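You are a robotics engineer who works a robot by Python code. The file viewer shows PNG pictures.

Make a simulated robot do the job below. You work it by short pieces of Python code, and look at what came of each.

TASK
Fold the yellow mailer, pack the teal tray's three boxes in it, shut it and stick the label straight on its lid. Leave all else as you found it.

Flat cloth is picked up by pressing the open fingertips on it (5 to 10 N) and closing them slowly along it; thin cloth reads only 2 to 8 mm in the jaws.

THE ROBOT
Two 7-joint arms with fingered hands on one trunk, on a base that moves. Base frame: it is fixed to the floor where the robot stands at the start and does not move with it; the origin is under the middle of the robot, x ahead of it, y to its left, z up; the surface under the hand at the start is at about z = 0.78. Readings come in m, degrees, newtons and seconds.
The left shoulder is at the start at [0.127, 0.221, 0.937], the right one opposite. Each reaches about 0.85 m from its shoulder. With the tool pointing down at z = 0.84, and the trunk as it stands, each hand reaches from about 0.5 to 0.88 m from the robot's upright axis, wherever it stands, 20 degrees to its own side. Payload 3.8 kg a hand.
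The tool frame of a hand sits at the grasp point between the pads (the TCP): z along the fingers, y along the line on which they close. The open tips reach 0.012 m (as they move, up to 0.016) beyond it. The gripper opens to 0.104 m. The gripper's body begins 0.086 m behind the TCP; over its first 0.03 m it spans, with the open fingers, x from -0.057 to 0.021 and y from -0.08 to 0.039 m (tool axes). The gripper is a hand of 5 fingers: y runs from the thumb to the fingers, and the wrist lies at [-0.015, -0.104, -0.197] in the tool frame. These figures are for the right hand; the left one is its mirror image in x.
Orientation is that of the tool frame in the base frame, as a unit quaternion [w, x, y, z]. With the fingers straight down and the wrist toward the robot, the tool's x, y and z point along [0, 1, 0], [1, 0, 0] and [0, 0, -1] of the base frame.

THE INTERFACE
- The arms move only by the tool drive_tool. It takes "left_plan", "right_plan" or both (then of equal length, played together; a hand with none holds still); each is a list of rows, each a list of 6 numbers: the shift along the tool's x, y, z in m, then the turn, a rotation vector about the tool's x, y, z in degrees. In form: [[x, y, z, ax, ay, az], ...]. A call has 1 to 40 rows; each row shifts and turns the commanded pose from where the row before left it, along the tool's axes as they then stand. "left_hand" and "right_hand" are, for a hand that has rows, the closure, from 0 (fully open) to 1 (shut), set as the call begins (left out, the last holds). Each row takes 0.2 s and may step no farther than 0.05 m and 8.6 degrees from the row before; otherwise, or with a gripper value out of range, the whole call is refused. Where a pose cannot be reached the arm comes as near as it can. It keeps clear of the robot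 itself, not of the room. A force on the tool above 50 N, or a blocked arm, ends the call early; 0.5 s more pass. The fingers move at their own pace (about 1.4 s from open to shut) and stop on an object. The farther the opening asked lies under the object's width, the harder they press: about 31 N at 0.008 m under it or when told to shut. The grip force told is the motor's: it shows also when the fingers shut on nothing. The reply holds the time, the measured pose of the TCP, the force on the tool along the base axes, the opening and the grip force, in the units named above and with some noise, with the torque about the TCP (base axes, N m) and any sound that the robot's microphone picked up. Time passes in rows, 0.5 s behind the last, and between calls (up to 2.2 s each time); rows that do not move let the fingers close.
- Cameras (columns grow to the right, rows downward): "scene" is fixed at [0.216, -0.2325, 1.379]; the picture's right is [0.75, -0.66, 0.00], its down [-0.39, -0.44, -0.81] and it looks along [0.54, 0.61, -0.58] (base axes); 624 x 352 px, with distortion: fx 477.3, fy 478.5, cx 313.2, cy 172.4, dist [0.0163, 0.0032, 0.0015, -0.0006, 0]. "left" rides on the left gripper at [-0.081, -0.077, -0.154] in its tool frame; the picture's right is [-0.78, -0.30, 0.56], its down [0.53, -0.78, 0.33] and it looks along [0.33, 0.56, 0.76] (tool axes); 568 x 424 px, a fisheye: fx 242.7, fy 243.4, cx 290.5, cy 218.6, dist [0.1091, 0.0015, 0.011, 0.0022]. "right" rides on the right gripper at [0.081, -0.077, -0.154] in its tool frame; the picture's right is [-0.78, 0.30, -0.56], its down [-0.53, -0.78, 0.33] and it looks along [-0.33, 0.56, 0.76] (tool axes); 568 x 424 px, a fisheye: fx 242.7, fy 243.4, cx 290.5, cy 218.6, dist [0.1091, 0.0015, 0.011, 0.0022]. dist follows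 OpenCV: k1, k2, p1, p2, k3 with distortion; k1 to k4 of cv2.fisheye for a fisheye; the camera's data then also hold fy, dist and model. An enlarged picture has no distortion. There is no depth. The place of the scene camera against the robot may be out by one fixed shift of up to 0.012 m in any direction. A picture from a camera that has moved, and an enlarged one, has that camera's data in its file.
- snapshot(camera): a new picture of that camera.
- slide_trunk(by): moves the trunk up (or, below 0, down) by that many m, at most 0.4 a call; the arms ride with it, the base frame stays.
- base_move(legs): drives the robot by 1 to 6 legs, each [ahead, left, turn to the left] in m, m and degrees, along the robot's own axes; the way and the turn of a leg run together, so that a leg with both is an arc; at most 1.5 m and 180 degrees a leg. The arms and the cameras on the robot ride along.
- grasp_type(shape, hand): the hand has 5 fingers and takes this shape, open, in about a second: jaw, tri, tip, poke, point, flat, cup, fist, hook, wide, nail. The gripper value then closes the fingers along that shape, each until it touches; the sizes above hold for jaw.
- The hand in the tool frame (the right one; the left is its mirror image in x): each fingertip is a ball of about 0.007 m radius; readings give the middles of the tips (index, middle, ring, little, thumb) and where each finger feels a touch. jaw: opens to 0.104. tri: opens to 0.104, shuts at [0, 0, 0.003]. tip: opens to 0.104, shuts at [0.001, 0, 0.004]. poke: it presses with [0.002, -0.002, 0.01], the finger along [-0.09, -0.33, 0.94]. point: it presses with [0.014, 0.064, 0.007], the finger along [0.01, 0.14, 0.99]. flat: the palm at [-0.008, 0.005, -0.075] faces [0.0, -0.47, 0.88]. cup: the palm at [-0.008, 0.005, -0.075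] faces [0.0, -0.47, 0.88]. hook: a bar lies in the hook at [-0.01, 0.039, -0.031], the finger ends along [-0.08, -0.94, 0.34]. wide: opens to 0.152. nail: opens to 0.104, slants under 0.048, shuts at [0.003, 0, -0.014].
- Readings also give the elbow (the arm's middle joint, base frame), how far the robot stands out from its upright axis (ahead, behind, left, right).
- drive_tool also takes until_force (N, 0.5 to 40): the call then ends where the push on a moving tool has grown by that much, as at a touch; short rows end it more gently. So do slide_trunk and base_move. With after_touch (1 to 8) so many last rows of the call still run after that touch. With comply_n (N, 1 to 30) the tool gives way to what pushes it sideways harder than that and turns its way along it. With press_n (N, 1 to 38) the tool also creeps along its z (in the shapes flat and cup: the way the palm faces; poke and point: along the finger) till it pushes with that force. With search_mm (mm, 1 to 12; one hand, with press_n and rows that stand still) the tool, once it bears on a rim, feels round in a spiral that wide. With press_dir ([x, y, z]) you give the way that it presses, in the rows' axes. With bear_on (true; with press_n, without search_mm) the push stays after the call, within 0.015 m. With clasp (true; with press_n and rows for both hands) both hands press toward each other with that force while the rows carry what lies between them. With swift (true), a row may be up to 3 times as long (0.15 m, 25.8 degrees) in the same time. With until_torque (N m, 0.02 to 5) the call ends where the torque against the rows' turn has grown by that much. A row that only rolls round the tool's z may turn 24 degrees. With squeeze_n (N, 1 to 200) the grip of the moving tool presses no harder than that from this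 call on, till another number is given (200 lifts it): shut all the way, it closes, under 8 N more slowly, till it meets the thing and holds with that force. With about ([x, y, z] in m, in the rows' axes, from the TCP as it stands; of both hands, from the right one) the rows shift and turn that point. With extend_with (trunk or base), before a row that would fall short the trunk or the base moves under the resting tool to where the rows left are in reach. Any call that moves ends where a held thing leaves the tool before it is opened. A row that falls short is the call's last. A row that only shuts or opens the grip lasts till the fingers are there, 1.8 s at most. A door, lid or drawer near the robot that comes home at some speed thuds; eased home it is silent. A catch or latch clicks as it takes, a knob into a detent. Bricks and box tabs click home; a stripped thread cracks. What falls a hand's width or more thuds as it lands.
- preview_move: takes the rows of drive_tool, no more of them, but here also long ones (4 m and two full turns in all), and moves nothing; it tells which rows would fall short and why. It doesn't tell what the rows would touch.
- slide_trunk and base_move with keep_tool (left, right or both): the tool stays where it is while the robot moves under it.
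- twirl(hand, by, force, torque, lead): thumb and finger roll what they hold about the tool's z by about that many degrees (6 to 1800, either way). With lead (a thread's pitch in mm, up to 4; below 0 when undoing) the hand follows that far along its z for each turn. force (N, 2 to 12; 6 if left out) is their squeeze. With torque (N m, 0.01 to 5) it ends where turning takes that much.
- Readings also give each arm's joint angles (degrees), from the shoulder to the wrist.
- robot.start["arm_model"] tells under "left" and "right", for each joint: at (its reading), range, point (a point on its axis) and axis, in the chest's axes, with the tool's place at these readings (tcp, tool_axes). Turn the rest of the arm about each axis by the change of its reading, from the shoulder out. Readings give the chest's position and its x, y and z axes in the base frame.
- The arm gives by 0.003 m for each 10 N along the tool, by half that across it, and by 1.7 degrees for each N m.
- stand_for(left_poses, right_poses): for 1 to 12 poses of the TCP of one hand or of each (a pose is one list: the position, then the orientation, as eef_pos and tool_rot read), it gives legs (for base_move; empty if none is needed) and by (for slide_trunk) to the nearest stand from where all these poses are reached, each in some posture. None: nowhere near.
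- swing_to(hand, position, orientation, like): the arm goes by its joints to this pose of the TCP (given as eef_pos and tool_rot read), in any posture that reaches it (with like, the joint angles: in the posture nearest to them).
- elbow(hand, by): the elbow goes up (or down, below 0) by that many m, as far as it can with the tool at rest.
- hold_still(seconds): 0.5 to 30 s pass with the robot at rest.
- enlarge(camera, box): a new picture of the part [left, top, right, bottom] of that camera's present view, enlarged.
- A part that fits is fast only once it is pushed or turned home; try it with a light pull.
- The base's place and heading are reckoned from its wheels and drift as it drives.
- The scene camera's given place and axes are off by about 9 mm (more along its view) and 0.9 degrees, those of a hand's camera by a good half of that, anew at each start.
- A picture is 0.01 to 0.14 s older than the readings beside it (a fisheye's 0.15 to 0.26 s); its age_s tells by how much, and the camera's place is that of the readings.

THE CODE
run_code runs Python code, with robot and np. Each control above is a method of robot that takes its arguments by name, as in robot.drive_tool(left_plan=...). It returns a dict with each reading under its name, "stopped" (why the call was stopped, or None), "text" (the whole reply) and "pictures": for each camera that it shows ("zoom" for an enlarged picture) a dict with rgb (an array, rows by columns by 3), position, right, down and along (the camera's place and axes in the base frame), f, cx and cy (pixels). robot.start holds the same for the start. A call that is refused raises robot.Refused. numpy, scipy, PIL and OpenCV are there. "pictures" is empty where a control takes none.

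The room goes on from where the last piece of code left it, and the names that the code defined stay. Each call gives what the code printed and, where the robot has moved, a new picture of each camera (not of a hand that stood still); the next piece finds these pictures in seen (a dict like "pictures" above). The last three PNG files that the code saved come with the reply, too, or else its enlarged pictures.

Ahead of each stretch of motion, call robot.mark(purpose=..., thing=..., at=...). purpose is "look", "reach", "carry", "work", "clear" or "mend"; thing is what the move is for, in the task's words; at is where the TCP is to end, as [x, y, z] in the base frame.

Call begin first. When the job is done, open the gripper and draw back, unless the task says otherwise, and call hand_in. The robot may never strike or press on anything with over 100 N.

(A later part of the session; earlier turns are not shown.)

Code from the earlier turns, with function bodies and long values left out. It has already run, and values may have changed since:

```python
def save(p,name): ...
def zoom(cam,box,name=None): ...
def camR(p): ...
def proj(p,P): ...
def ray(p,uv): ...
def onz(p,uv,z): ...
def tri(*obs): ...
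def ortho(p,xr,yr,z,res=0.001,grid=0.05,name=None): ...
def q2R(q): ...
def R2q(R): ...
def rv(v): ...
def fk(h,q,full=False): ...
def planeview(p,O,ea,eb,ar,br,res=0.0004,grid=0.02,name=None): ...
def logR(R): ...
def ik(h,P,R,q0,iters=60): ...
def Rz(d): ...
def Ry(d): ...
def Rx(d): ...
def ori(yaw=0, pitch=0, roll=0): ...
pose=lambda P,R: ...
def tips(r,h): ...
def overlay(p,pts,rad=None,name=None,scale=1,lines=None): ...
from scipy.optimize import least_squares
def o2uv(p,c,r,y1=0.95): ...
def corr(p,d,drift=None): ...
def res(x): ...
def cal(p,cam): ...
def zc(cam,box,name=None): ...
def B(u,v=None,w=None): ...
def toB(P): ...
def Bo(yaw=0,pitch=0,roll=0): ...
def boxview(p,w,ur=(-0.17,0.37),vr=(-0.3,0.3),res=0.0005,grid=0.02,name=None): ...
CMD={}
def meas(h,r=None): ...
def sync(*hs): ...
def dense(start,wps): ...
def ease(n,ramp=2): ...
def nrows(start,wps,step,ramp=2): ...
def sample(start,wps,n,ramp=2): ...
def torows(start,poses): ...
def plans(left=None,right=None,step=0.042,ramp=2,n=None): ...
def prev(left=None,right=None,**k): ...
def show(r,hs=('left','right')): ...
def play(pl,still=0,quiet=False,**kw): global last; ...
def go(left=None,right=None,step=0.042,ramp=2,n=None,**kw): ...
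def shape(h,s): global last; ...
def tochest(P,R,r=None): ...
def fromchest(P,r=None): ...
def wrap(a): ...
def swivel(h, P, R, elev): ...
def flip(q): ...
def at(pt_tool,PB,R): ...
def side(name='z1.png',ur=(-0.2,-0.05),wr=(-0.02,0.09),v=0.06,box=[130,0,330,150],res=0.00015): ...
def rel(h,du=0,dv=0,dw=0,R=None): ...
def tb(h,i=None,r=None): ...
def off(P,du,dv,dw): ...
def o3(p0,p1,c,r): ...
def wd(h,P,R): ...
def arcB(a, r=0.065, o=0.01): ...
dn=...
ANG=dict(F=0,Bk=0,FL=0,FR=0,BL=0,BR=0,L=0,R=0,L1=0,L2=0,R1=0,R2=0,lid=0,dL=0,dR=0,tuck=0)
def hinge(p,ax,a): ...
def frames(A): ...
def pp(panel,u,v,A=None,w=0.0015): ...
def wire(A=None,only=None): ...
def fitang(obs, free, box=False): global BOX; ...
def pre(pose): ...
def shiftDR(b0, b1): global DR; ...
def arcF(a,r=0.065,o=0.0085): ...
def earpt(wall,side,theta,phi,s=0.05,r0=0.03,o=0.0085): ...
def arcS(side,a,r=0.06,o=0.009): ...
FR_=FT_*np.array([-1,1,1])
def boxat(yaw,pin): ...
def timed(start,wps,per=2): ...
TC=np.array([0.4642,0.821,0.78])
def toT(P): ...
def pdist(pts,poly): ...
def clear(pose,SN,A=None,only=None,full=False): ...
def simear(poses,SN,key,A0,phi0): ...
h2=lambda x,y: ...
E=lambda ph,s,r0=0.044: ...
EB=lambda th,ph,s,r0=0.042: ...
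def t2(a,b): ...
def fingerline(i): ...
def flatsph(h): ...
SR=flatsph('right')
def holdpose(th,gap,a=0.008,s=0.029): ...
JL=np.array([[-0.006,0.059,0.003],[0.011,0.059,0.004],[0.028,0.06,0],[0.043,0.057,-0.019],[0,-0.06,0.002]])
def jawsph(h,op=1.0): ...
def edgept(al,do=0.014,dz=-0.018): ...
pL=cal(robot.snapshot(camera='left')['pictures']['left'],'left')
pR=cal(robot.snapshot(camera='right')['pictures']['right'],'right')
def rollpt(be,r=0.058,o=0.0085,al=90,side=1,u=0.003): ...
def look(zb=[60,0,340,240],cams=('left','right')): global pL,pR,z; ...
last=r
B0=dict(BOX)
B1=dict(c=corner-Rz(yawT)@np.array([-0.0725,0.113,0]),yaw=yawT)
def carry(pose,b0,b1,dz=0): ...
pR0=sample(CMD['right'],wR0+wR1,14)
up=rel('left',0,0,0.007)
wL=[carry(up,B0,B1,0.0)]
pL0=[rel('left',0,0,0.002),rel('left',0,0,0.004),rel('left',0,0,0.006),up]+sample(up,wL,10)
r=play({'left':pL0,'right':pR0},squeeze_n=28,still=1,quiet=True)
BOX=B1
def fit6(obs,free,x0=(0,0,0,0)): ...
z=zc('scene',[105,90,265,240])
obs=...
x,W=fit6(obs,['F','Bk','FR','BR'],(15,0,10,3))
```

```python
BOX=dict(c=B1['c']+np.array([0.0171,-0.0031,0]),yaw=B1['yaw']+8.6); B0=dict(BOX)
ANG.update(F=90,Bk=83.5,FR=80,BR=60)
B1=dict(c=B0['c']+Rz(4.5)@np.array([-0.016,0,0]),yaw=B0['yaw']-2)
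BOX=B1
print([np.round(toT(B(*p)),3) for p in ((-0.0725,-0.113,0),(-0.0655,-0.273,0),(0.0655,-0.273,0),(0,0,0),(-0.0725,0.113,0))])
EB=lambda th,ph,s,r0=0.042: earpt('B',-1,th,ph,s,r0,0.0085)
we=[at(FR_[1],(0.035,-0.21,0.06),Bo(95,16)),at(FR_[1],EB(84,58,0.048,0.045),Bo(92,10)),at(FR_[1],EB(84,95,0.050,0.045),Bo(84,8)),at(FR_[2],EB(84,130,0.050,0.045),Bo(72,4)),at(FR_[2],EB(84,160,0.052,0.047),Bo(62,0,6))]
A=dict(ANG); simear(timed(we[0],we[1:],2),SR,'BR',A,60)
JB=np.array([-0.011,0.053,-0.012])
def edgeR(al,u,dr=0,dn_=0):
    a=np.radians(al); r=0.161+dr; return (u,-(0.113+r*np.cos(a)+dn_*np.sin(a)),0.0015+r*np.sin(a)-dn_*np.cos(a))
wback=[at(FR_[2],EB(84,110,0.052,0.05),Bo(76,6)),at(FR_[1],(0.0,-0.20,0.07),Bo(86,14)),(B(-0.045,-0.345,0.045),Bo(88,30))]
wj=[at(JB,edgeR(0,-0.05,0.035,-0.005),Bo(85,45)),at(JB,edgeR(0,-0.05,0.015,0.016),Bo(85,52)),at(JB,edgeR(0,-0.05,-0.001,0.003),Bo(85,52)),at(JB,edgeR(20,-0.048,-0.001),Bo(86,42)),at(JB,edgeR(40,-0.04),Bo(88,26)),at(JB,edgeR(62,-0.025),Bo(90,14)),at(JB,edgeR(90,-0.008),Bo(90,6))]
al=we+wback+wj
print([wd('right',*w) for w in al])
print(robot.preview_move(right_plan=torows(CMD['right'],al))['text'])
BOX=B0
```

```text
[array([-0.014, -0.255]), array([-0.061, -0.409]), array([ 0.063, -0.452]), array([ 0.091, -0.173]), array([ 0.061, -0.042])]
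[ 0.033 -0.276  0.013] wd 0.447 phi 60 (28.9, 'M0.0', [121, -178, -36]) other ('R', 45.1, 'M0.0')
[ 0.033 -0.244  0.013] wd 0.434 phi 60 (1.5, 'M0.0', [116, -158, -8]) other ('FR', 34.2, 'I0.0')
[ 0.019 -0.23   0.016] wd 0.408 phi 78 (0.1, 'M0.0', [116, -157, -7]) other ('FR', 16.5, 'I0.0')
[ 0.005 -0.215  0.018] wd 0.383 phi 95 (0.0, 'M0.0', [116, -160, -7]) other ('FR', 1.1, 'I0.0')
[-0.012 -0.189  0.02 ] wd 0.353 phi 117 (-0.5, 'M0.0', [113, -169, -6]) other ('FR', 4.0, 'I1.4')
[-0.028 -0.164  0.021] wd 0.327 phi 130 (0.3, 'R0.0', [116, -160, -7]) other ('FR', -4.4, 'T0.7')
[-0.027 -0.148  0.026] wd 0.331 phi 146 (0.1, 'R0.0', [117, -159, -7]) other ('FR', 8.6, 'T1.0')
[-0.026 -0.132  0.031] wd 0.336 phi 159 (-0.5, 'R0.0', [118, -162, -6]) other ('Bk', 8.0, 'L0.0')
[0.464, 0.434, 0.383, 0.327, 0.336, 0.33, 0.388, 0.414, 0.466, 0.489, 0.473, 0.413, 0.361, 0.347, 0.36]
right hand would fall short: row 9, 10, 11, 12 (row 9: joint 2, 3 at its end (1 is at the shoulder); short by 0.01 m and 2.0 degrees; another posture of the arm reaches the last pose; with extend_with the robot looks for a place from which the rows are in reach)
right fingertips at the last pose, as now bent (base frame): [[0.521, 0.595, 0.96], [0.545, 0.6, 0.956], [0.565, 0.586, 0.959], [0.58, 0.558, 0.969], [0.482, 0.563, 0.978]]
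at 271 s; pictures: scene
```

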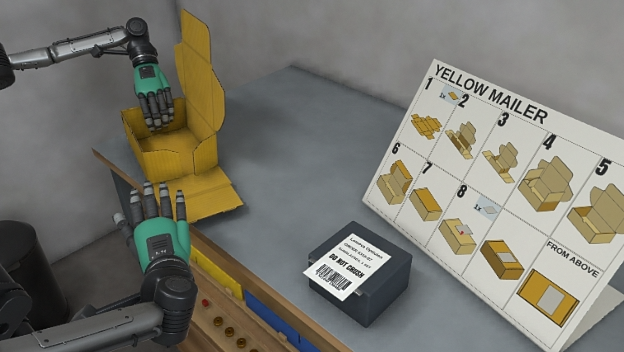

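```python
sh=Rz(4.5)@np.array([-0.018,0,0]); P,R=CMD['left']
robot.mark(purpose='carry',thing='yellow mailer: draw it to the table edge',at=[float(x) for x in P+sh])
r=go(left=[(P+sh+np.array([0,0,0.001]),R)],n=4)
BOX=dict(c=B0['c']+sh,yaw=B0['yaw'])
tgt=(B(-0.008,0.108,0.021),Bo(-90,-3))
robot.mark(purpose='work',thing='yellow mailer: hold its floor down',at=[float(x) for x in tgt[0]])
r=play({'left':[CMD['left']]*1+timed(CMD['left'],[tgt],4)},left_hand=0.0); print(tb('left'))
r=go(left=[rel('left',0,0,-0.004)],n=2,still=4,press_n=18,bear_on=True,press_dir=dn('left')); print(tb('left'))
look([90,40,290,240],cams=('left',))
```

```text
t 271.8 stopped: None
  > left_touch: [[-0.0053, 0.0236, 0.0029], [0.0112, 0.0219, 0.0015], [0.0272, 0.02, 0.0003], [0.0472, 0.0217, -0.0545], [-0.0011, 0.0139, -0.0005]]
  > left joints allow a turn about the tool's z of: [40.0, -250.0]
  left B [-0.0229  0.1232  0.0222] F(B) [2.8 1.4 7.9] w 0.018 g 27.7 q [71.1, 20.1, -46.7, 59.4, 95.2, -97.0, -85.1] err [ 1.5 -0.5 -0.9] 0.3
t 275.8 stopped: None
  > left_touch: [-, [0.0073, 0.0621, 0.012], -, -, -]
  > left joints allow a turn about the tool's z of: [100.0, -150.0]
  left B [-0.0086  0.107   0.0182] F(B) [0.8 0.2 0.6] w 0.1016 g 0.0 q [69.7, 22.1, -50.9, 73.1, 85.7, -90.4, -68.8] err [-0.6 -1.  -2.8] 0.4
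[[-0.0146  0.0492  0.0126]
 [ 0.0029  0.0485  0.0114]
 [ 0.0191  0.0486  0.0153]
 [ 0.034   0.0525  0.0335]
 [-0.0086  0.1661  0.0184]]
t 277.5 stopped: None
  > left_mean force: [1.09, 2.81, 17.02]
  > left_touch: [-, [0.0077, 0.0624, 0.0112], -, -, -]
  > right_mean force: [-0.14, 0.24, 0.1]
  > left joints allow a turn about the tool's z of: [100.0, -150.0]
  left B [-0.0077  0.1064  0.0143] F(B) [ 0.6  3.8 17.8] w 0.1007 g 0.1 q [68.8, 22.2, -50.0, 72.3, 86.6, -89.7, -70.3] err [0. 0. 0.] 0.0
[[-0.0136  0.0484  0.0106]
 [ 0.0035  0.0478  0.0107]
 [ 0.0201  0.0479  0.0135]
 [ 0.0349  0.0524  0.0317]
 [-0.0076  0.1654  0.0126]]
at 278 s; pictures: scene, left, b.png, a.png
```

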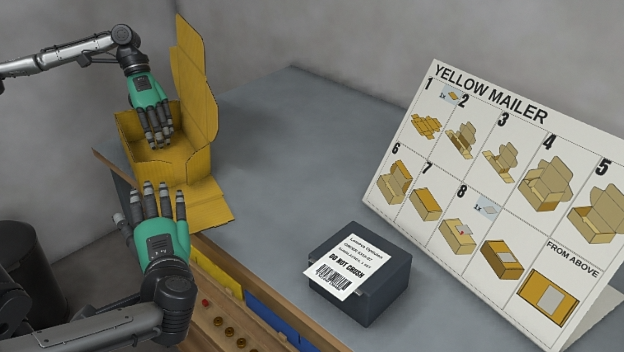

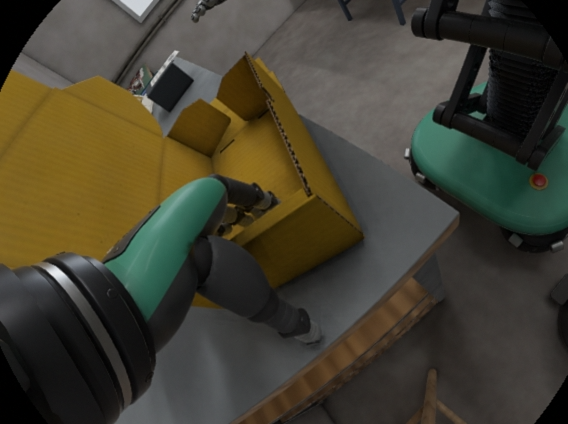

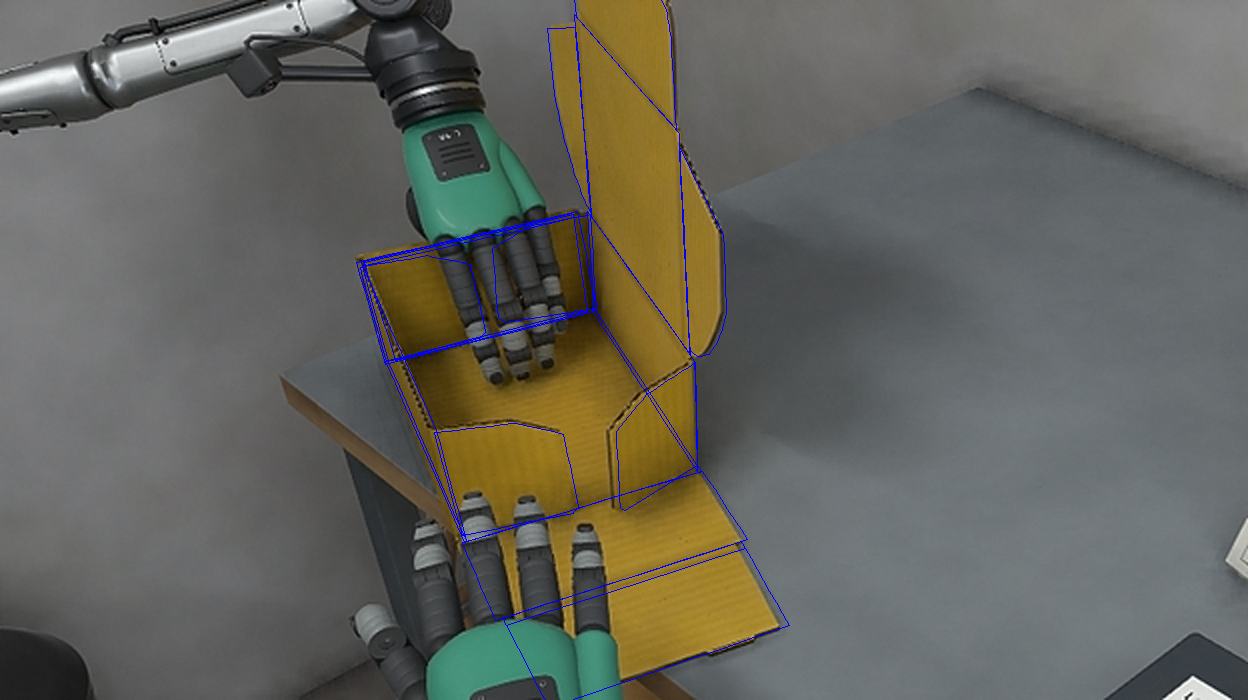

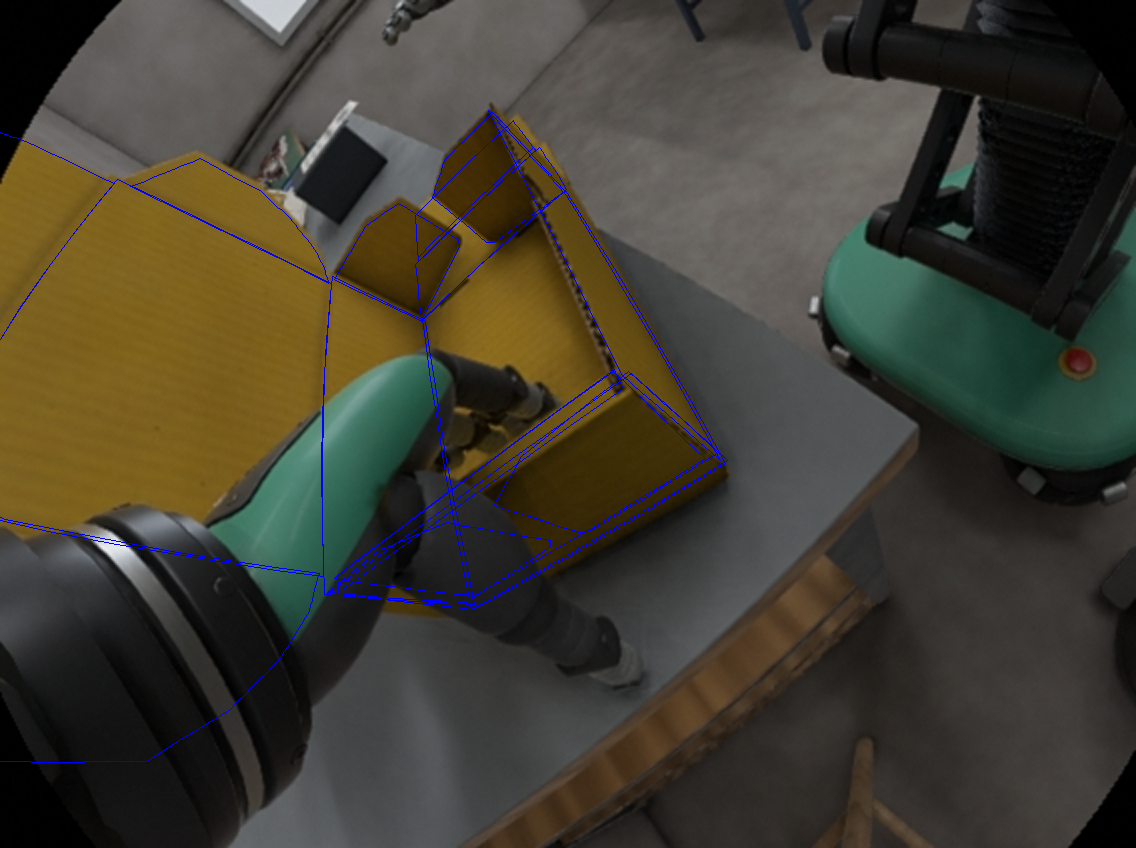

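```python
obs=[(z,h2(433,428),'F',-149,-110),(z,h2(362,261),'F',-149,110),(z,h2(692,359),'Bk',149,-109),(z,h2(696,469),'base',71.5,-111),(z,h2(740,539),'R',72.5,-191),(z,h2(781,627),'R2',65.5,-273),(z,h2(580,210),'L',72.5,191),(z,h2(561,431),'FR',-131,-177),(z,h2(609,430),'BR',131,-177),(pL,h2(727,474),'base',-72.5,113),(pL,h2(492,105),'F',-149,-110),(pL,h2(620,388),'F',-149,110),(pL,h2(400,198),'BR',131,-177)]
fitang(obs,['F','Bk','FR','BR'],box=True); print(BOX,[np.round(toT(B(*p)),3) for p in ((-0.0725,-0.113,0),(-0.0655,-0.273,0),(0.0655,-0.273,0),(0,0,0))])
we=[at(FR_[1],(0.025,-0.20,0.062),Bo(95,16)),at(FR_[1],EB(84,62,0.046,0.045),Bo(90,8)),at(FR_[1],EB(84,97,0.049,0.047),Bo(82,2)),at(FR_[2],EB(84,130,0.050,0.047),Bo(72,-3,5)),at(FR_[2],EB(84,158,0.052,0.048),Bo(62,-5,8))]
A=dict(ANG); simear(timed(we[0],we[1:],2),SR,'BR',A,60)
def tabclear(p,SN):
    S=SN[0]; C=p[0]+S[:,:3]@p[1].T; T=(C[:,:2]-np.array(TC[:2]))@Rz(4.5)[:2,:2]
    d=np.hypot(np.maximum(-T[:,0],0),np.maximum(C[:,2]-0.78,0))-S[:,3]; i=np.argmin(d); return round(d[i]*1000,1),SN[1][i]
wback=[at(FR_[2],EB(84,112,0.054,0.052),Bo(74,0,4)),at(FR_[1],(0.0,-0.19,0.062),Bo(84,10)),at(FR_[3],(-0.025,-0.315,0.035),Bo(84,14)),at(FR_[3],(-0.035,-0.335,-0.008),Bo(84,16)),at(FR_[3],(-0.036,-0.305,-0.026),Bo(84,16)),at(FR_[3],(-0.036,-0.280,-0.022),Bo(84,16))]
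pb=sample(we[-1],wback,nrows(we[-1],wback,0.04)); A['BR']=88
for p in pb: print(np.round(toB(p[0]),3),wd('right',*p),clear(p,SR,A),'table',tabclear(p,SR))
pe=sample(CMD['right'],we,nrows(CMD['right'],we,0.03))
print(len(pe),len(pb),robot.preview_move(right_plan=torows(CMD['right'],pe+pb))['text'])
```

```text
{'F': 89.9, 'Bk': 83.1, 'FR': 81.0, 'BR': 61.1} [ 0.3452  1.7825 -1.0004] res mm [1.  0.9 0.8 0.5 1.2 0.6 0.1 1.8 0.4 1.3 2.5 0.3 2.3]
{'c': array([0.5673, 0.6576, 0.78  ]), 'yaw': np.float64(-13.90043944733573)} [array([-0.015, -0.255]), array([-0.058, -0.409]), array([ 0.066, -0.451]), array([ 0.09 , -0.171])]
[ 0.026 -0.269  0.016] wd 0.44 phi 60 (20.1, 'M0.0', [121, -179, -27]) other ('R', 46.1, 'M0.0')
[ 0.029 -0.242  0.017] wd 0.427 phi 62 (-0.3, 'M0.0', [116, -157, -7]) other ('FR', 31.0, 'I0.0')
[ 0.016 -0.228  0.024] wd 0.4 phi 81 (-0.2, 'M0.0', [117, -156, -7]) other ('FR', 14.6, 'I0.0')
[ 0.002 -0.215  0.031] wd 0.375 phi 97 (0.1, 'M0.0', [118, -160, -7]) other ('FR', 1.5, 'I0.0')
[-0.014 -0.191  0.034] wd 0.359 phi 118 (0.1, 'M0.0', [115, -169, -7]) other ('FR', 4.4, 'T0.0')
[-0.03  -0.166  0.037] wd 0.346 phi 129 (-0.4, 'R0.0', [118, -161, -7]) other ('FR', 7.4, 'T0.3')
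[-0.029 -0.15   0.04 ] wd 0.347 phi 144 (-0.3, 'R0.0', [119, -160, -7]) other ('Bk', 15.1, 'L0.0')
[-0.028 -0.135  0.042] wd 0.35 phi 157 (-0.2, 'R0.0', [119, -162, -7]) other ('Bk', 9.0, 'L0.0')
[-0.03  -0.141  0.041] 0.346 ('BR', -1.1, 'L1.2', [149, -138, 8]) table (np.float64(44.0), 'M0.0')
[-0.034 -0.155  0.04 ] 0.339 ('BR', -6.8, 'L0.7', [143, -143, 4]) table (np.float64(46.2), 'M0.0')
[-0.036 -0.181  0.038] 0.336 ('BR', -2.7, 'R1.0', [138, -168, 7]) table (np.float64(48.6), 'M0.0')
[-0.031 -0.218  0.034] 0.343 ('FR', 0.0, 'I0.0', [-133, -161, -7]) table (np.float64(52.4), 'M0.0')
[-0.025 -0.256  0.031] 0.358 ('FR', 27.7, 'M0.0', [-131, -191, -32]) table (np.float64(54.4), 'M0.0')
[-0.021 -0.293  0.025] 0.378 ('R', 51.5, 'M0.0', [0, -193, 61]) table (np.float64(54.5), 'M0.0')
[-0.039 -0.324  0.014] 0.379 ('R2', 43.6, 'M0.0', [-18, -226, 54]) table (np.float64(46.6), 'M0.0')
[-0.064 -0.35   0.001] 0.376 ('R2', 32.8, 'M0.0', [-43, -252, 43]) table (np.float64(40.5), 'R0.0')
[-0.086 -0.373 -0.018] 0.381 ('R2', 16.1, 'M0.0', [-65, -277, 26]) table (np.float64(41.4), 'L0.0')
[-0.095 -0.39  -0.051] 0.402 ('R2', 16.2, 'M0.0', [-74, -294, -5]) table (np.float64(39.9), 'L0.0')
[-0.097 -0.374 -0.079] 0.409 ('R2', 22.8, 'M1.0', [-78, -293, -19]) table (np.float64(37.0), 'L0.0')
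[-0.098 -0.349 -0.081] 0.397 ('R2', 12.6, 'R1.2', [-58, -285, -17]) table (np.float64(29.6), 'L0.0')
[-0.097 -0.337 -0.078] 0.389 ('R2', 3.8, 'R1.4', [-59, -277, -11]) table (np.float64(25.6), 'L0.0')
16 13 every row is in reach
right fingertips at the last pose, as now bent (base frame): [[0.41, 0.438, 0.752], [0.434, 0.441, 0.75], [0.453, 0.425, 0.752], [0.465, 0.395, 0.758], [0.368, 0.407, 0.763]]
at 278 s; pictures: scene
```

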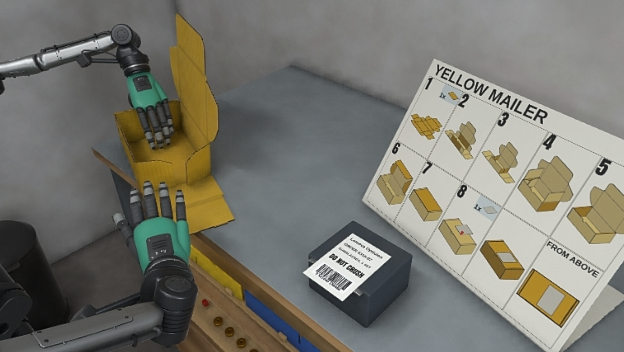

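```python
wback[-3:]=[at(FR_[3],(-0.028,-0.337,-0.008),Bo(84,16)),at(FR_[3],(-0.028,-0.305,-0.026),Bo(84,16)),at(FR_[3],(-0.028,-0.278,-0.023),Bo(84,16))]
pb=sample(we[-1],wback,nrows(we[-1],wback,0.04))
print([tabclear(p,SR)[0] for p in pb][-5:],[clear(p,SR,A)[1] for p in pb][-5:])
robot.mark(purpose='mend',thing='yellow mailer: push the back right ear in again',at=[float(x) for x in we[-1][0]])
r=play({'right':pe},still=1); print(tb('right'))
if not r['stopped'] and np.linalg.norm(r['right_ft_force'])<8:
    robot.mark(purpose='reach',thing='yellow mailer: under the right side panel',at=[float(x) for x in wback[-1][0]])
    r=play({'right':pb}); show(r,('left',)); print(tb('right'))
ANG['BR']=85
look([90,40,290,270])
```

```text
[np.float64(41.0), np.float64(35.0), np.float64(29.3), np.float64(21.4), np.float64(17.4)] [14.9, 17.8, 20.2, 9.3, 2.7]
t 281.6 stopped: None
  > left_touch: [-, [0.0087, 0.0622, 0.0104], -, -, -]
  > right_touch: [-, -, [-0.0371, 0.1057, -0.0233], -, -]
  > right joints allow a turn about the tool's z of: [150.0, -180.0]
  right B [-0.0269 -0.1343  0.0425] F(B) [0.2 0.  0.8] w 0.0959 g 0.1 q [118.6, 70.7, -118.3, 122.9, 89.9, -43.3, 9.9] err [0.8 0.5 0.5] 0.2
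[[ 0.0106 -0.0429  0.0607]
 [ 0.034  -0.0439  0.0518]
 [ 0.049  -0.0629  0.0527]
 [ 0.06   -0.0926  0.0639]
 [-0.0297 -0.0645  0.0901]]
t 284.9 stopped: None
  > left_touch: [-, [0.0087, 0.0622, 0.011], -, -, -]
  > right joints allow a turn about the tool's z of: [80.0, -140.0]
  right B [-0.0915 -0.3349 -0.0794] F(B) [ 0.4 -0.2  0.6] w 0.0001 g 0.1 q [119.3, 111.9, -142.2, 112.2, 134.1, -45.5, -98.3] err [-2.1  0.3 -0.5] 0.2
t 284.9 stopped: None
  > left_touch: [-, [0.0087, 0.0622, 0.011], -, -, -]
  > right joints allow a turn about the tool's z of: [80.0, -140.0]
  left B [-0.0096  0.1052  0.0145] F(B) [-0.7  4.8 17.2] w 0.1016 g 0.1 q [68.6, 22.1, -50.0, 72.0, 86.5, -89.6, -70.6] err [-0.2  0.8  0.2] 0.2
[[-0.0942 -0.2482 -0.0296]
 [-0.0696 -0.2402 -0.0323]
 [-0.0506 -0.2515 -0.0297]
 [-0.0304 -0.2787 -0.024 ]
 [-0.1285 -0.2895 -0.0184]]
at 285 s; pictures: scene, right, b.png, a.png, c.png
```

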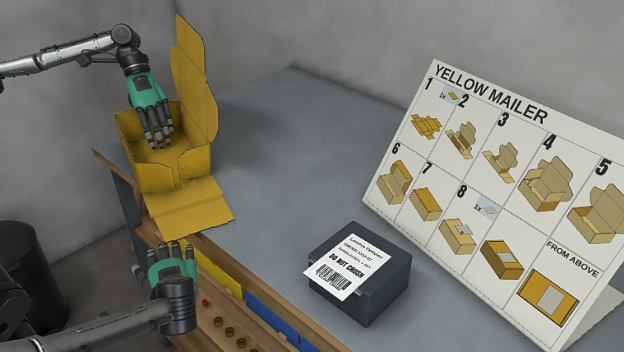

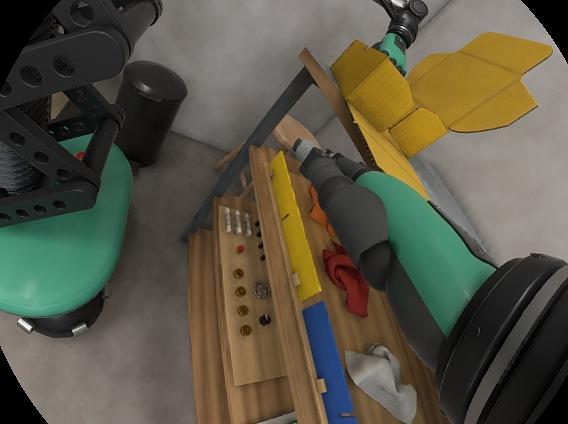

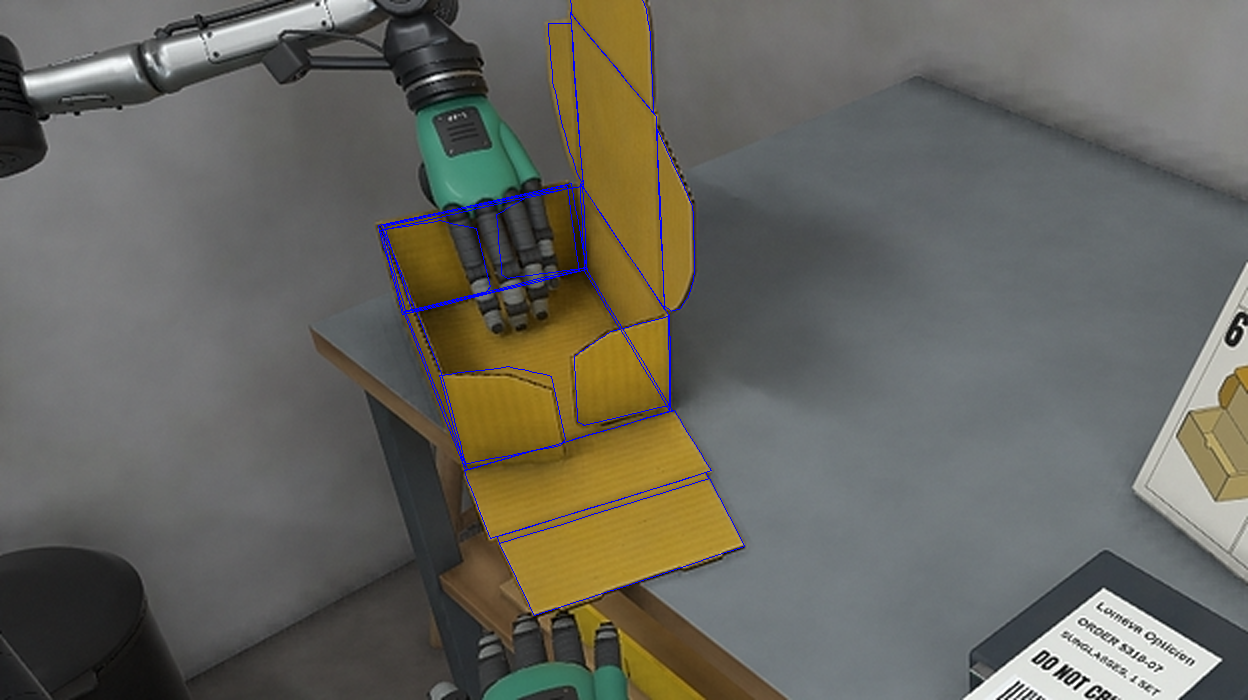

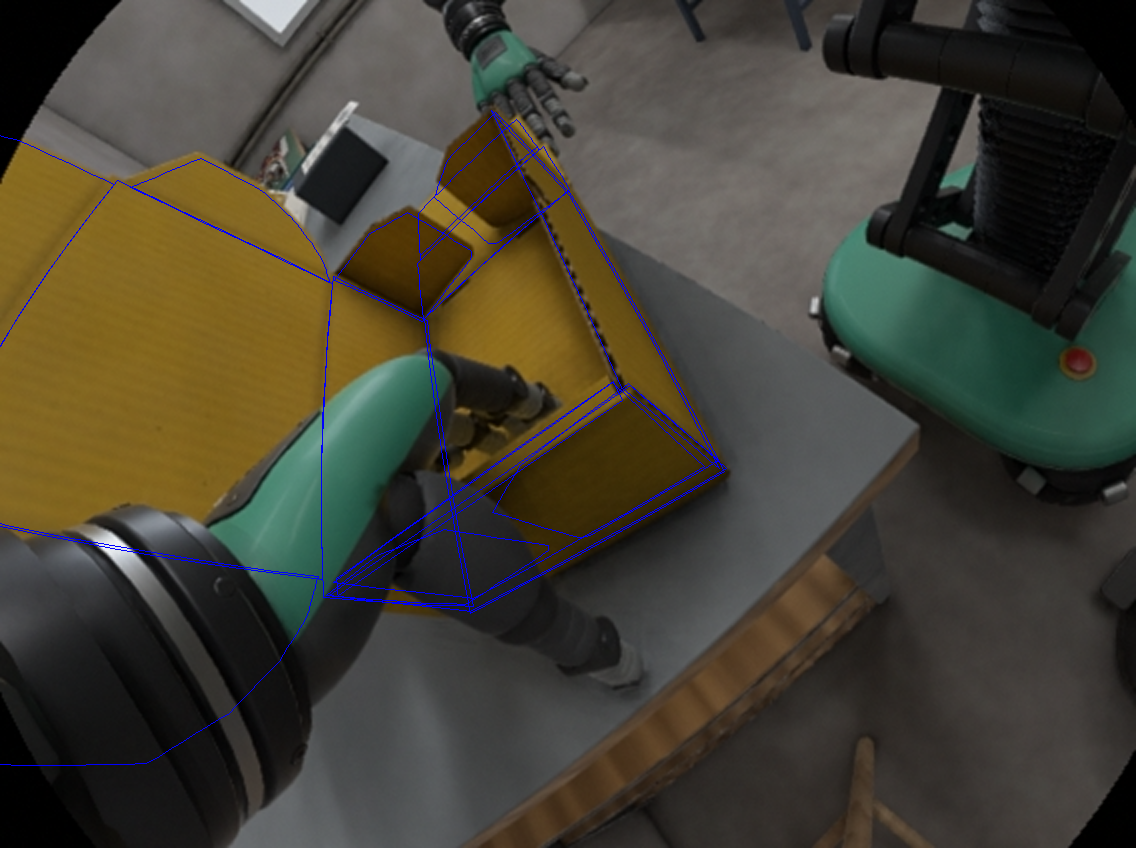

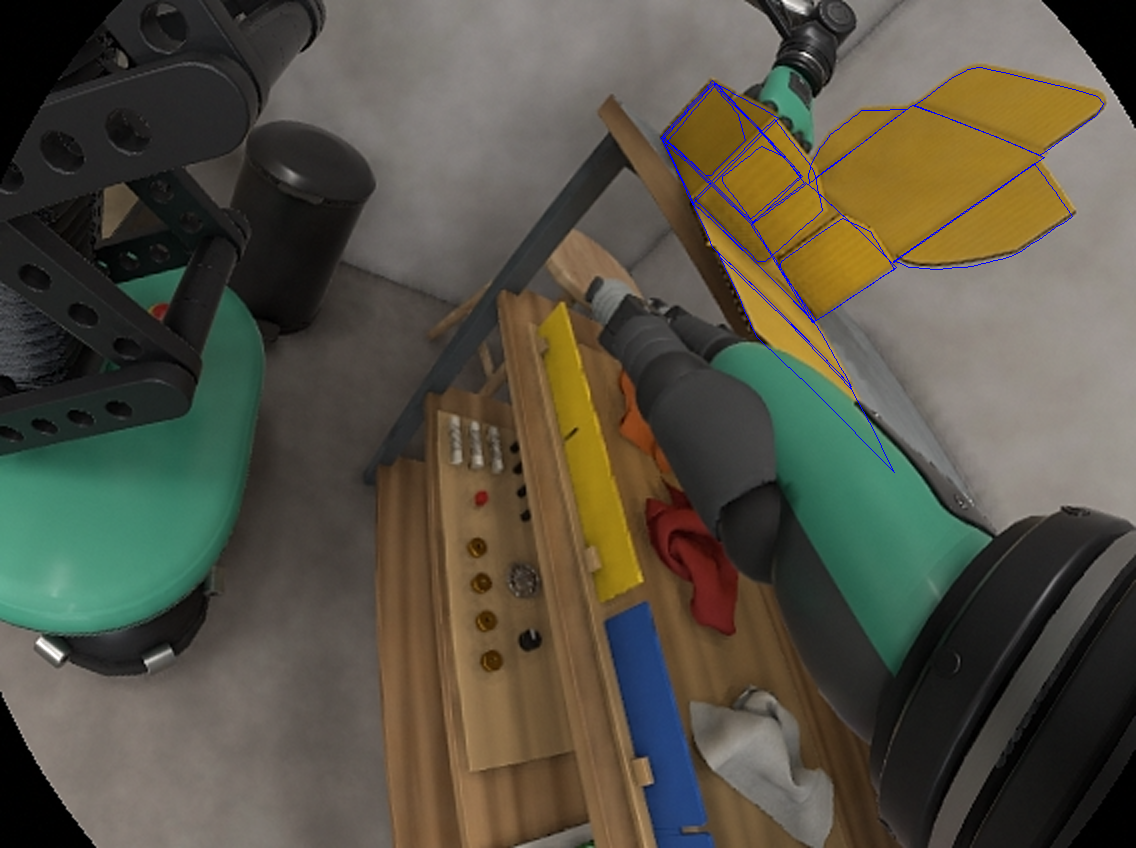

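```python
print(last['right_elbow']); ANG['FR']=70
P,R=CMD['right']; FB=R.T@(B(-0.055,-0.274,-0.002)-P); print(FB)
wl=[at(FB,edgeR(10,-0.054),Bo(84,16)),at(FB,edgeR(22,-0.045),Bo(86,16)),at(FB,edgeR(34,-0.030),Bo(88,15)),at(FB,edgeR(46,-0.015),Bo(90,14))]
pl_=timed(CMD['right'],wl,3)
A=dict(ANG); A['R']=0
simear(pl_,SR,'R',A,0) if False else None
for p,a in zip(pl_,np.interp(range(1,13),[0,3,6,9,12],[0,10,22,34,46])):
    A['R']=a; print(round(a),np.round(toB(p[0]),3),wd('right',*p),clear(p,SR,A),tabclear(p,SR))
SJR=jawsph('right'); SJh=jawsph('right',0.58)
for a in (25,30,35,40): A['R']=a; print(a,clear(wl[-1],SJR,A),tabclear(wl[-1],SJR))
JR=JL*np.array([-1,1,1]); JRh=np.array([-0.011,0.037,0.004])
wj=[at(JB,edgeR(a,u),Bo(90,p)) for a,u,p in ((45,-0.008,12),(60,-0.004,9),(75,0.0,7),(90,0.003,6))]
w2=[at(JRh,rollpt(b,side=-1),Bo(90,p)) for b,p in ((22,6),(45,6),(68,5),(90,4),(112,2),(135,0))]
print([wd('right',*w) for w in wj+w2])
print(robot.preview_move(right_plan=torows(CMD['right'],pl_+wj+w2))['text'])
```

```text
[0.0862, 0.1554, 1.0353]
[-0.0278  0.0832 -0.0562]
3 [-0.089 -0.334 -0.068] 0.392 ('R2', 1.5, 'M1.8', [-72, -273, -8]) (np.float64(16.8), 'L0.0')
7 [-0.089 -0.334 -0.058] 0.386 ('R2', 0.4, 'M1.8', [-72, -273, -6]) (np.float64(16.3), 'L0.0')
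10 [-0.088 -0.333 -0.047] 0.38 ('R2', -0.7, 'M1.8', [-71, -273, -5]) (np.float64(17.2), 'L0.0')
14 [-0.085 -0.33  -0.037] 0.378 ('R2', -2.6, 'M1.8', [-68, -272, -5]) (np.float64(19.8), 'L0.0')
18 [-0.081 -0.327 -0.026] 0.376 ('R2', -3.3, 'M1.8', [-65, -272, -5]) (np.float64(26.5), 'L0.0')
22 [-0.077 -0.325 -0.015] 0.374 ('R2', -3.3, 'M1.8', [-62, -272, -5]) (np.float64(33.5), 'R0.0')
26 [-0.072 -0.32  -0.005] 0.373 ('R2', -3.3, 'M1.8', [-57, -271, -5]) (np.float64(39.5), 'R0.0')
30 [-0.066 -0.316  0.005] 0.373 ('R2', -3.7, 'M1.0', [-51, -248, -4]) (np.float64(47.4), 'R0.0')
34 [-0.06  -0.311  0.016] 0.373 ('R2', -5.2, 'M1.0', [-47, -249, -2]) (np.float64(56.3), 'R0.0')
38 [-0.054 -0.305  0.025] 0.373 ('R2', -6.7, 'M1.0', [-42, -248, -1]) (np.float64(64.2), 'M0.0')
42 [-0.049 -0.298  0.034] 0.374 ('R2', -7.5, 'M1.0', [-37, -248, 1]) (np.float64(71.4), 'M0.0')
46 [-0.043 -0.292  0.043] 0.375 ('R2', -7.8, 'M1.2', [-32, -254, 0]) (np.float64(79.4), 'M0.0')
25 ('R2', -7.3, 'M0.3', [-32, -246, 3]) (np.float64(47.9), 'M0.0')
30 ('R2', -7.8, 'I1.0', [-49, -252, 3]) (np.float64(47.9), 'M0.0')
35 ('R2', -8.8, 'I1.8', [-49, -269, 2]) (np.float64(47.9), 'M0.0')
40 ('R2', -2.2, 'R2.0', [-15, -275, -7]) (np.float64(47.9), 'M0.0')
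[0.381, 0.373, 0.372, 0.376, 0.379, 0.382, 0.387, 0.39, 0.394, 0.395]
every row is in reach
right fingertips at the last pose, as now bent (base frame): [[0.548, 0.662, 0.855], [0.572, 0.666, 0.85], [0.591, 0.652, 0.855], [0.608, 0.626, 0.867], [0.51, 0.631, 0.878]]
at 285 s; pictures: scene
```

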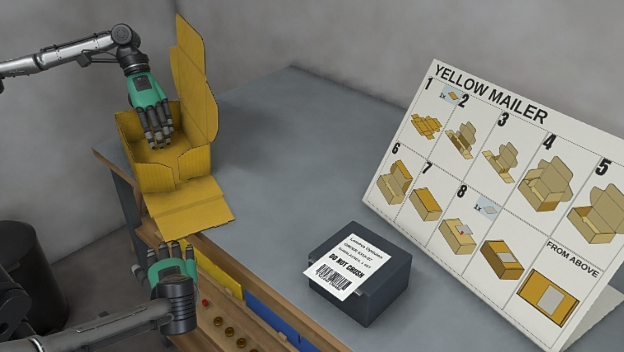

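```python
robot.mark(purpose='work',thing='yellow mailer: raise the right side wall',at=[float(x) for x in wl[-1][0]])
r=play({'right':pl_},still=2); show(r,('left',)); print(tb('right'))
ANG['R']=48; ANG['FR']=85
look([90,40,290,270])
```

```text
t 288.2 stopped: None
  > left_mean force: [1.18, 3.75, 17.29]
  > left_touch: [-, [0.0073, 0.0635, 0.0109], -, -, -]
  > right_mean force: [-0.3, -1.79, -0.05]
  > right_touch: [-, [-0.0075, 0.1171, -0.0225], -, -, -]
  > right joints allow a turn about the tool's z of: [50.0, -140.0]
  right B [-0.0424 -0.2928  0.0425] F(B) [ 0.8 -2.2 -0.4] w 0.0001 g 0.1 q [117.0, 104.9, -119.2, 117.5, 130.3, -55.9, -76.6] err [ 0.5 -0.8 -0.2] 0.5
t 288.2 stopped: None
  > left_mean force: [1.18, 3.75, 17.29]
  > left_touch: [-, [0.0073, 0.0635, 0.0109], -, -, -]
  > right_mean force: [-0.3, -1.79, -0.05]
  > right_touch: [-, [-0.0075, 0.1171, -0.0225], -, -, -]
  > right joints allow a turn about the tool's z of: [50.0, -140.0]
  left B [-0.0086  0.1054  0.0155] F(B) [ 0.5  3.9 16.4] w 0.1016 g 0.1 q [68.7, 22.0, -50.1, 71.9, 86.4, -89.6, -70.5] err [0.8 0.9 1.2] 0.2
[[-0.0541 -0.2054  0.0898]
 [-0.0293 -0.1935  0.0921]
 [-0.0106 -0.2046  0.09  ]
 [ 0.0124 -0.2291  0.0963]
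 [-0.084  -0.2496  0.1021]]
at 288 s; pictures: scene, right, b.png, a.png, c.png
```

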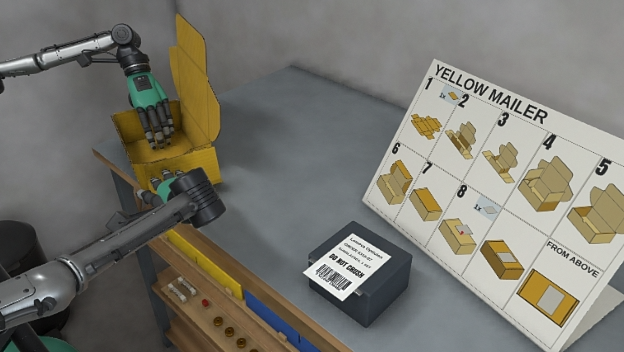

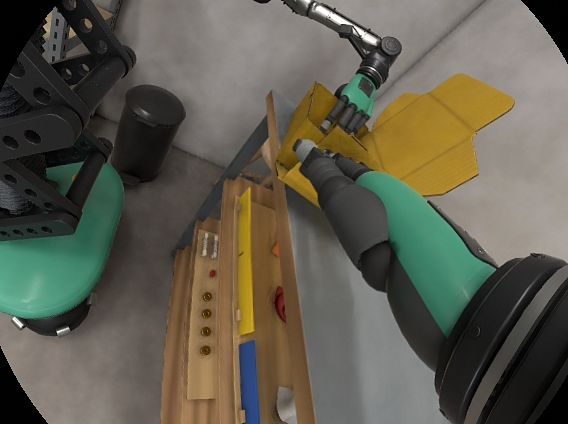

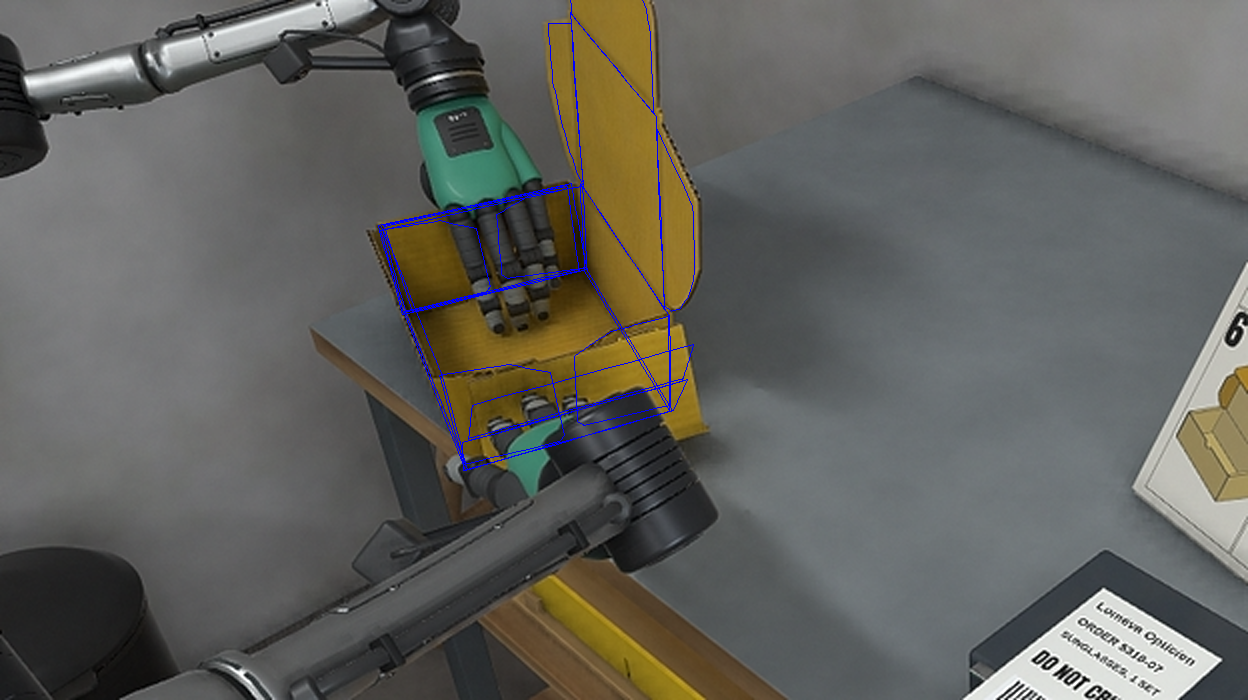

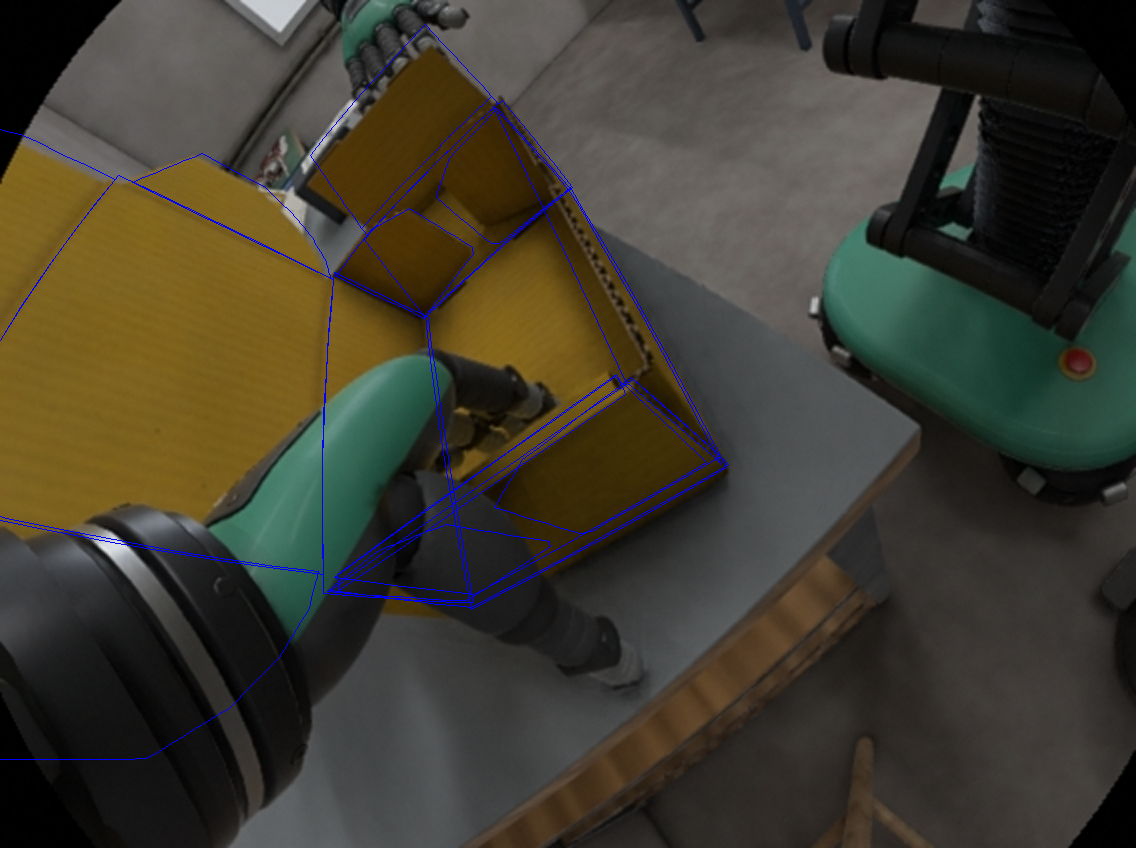

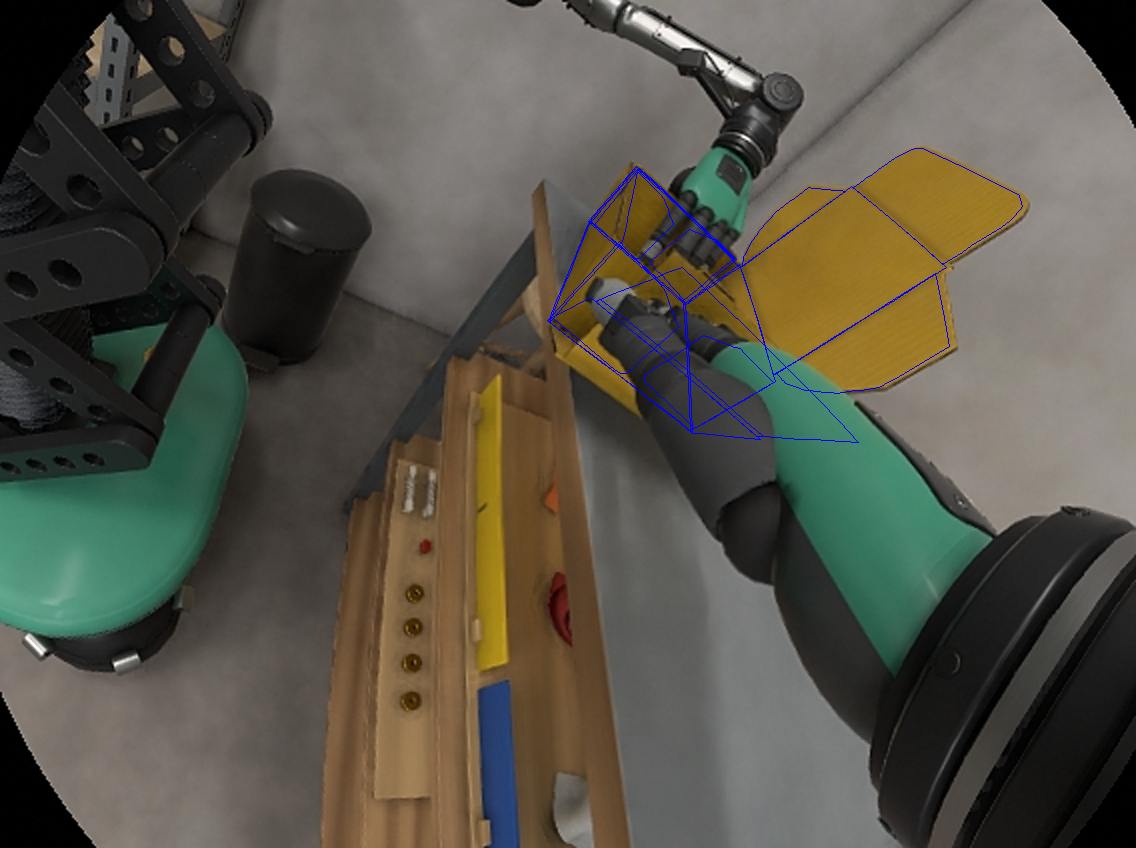

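```python
z=zc('scene',[130,130,250,215]); overlay(z,[],name='b.png',scale=2)
zl=zc('left',[140,0,310,170]); overlay(zl,[],name='a.png',scale=2)
zr=zc('right',[255,70,385,220]); overlay(zr,[],name='c.png',scale=2)
```

```text
at 288 s; pictures: b.png, a.png, c.png
```

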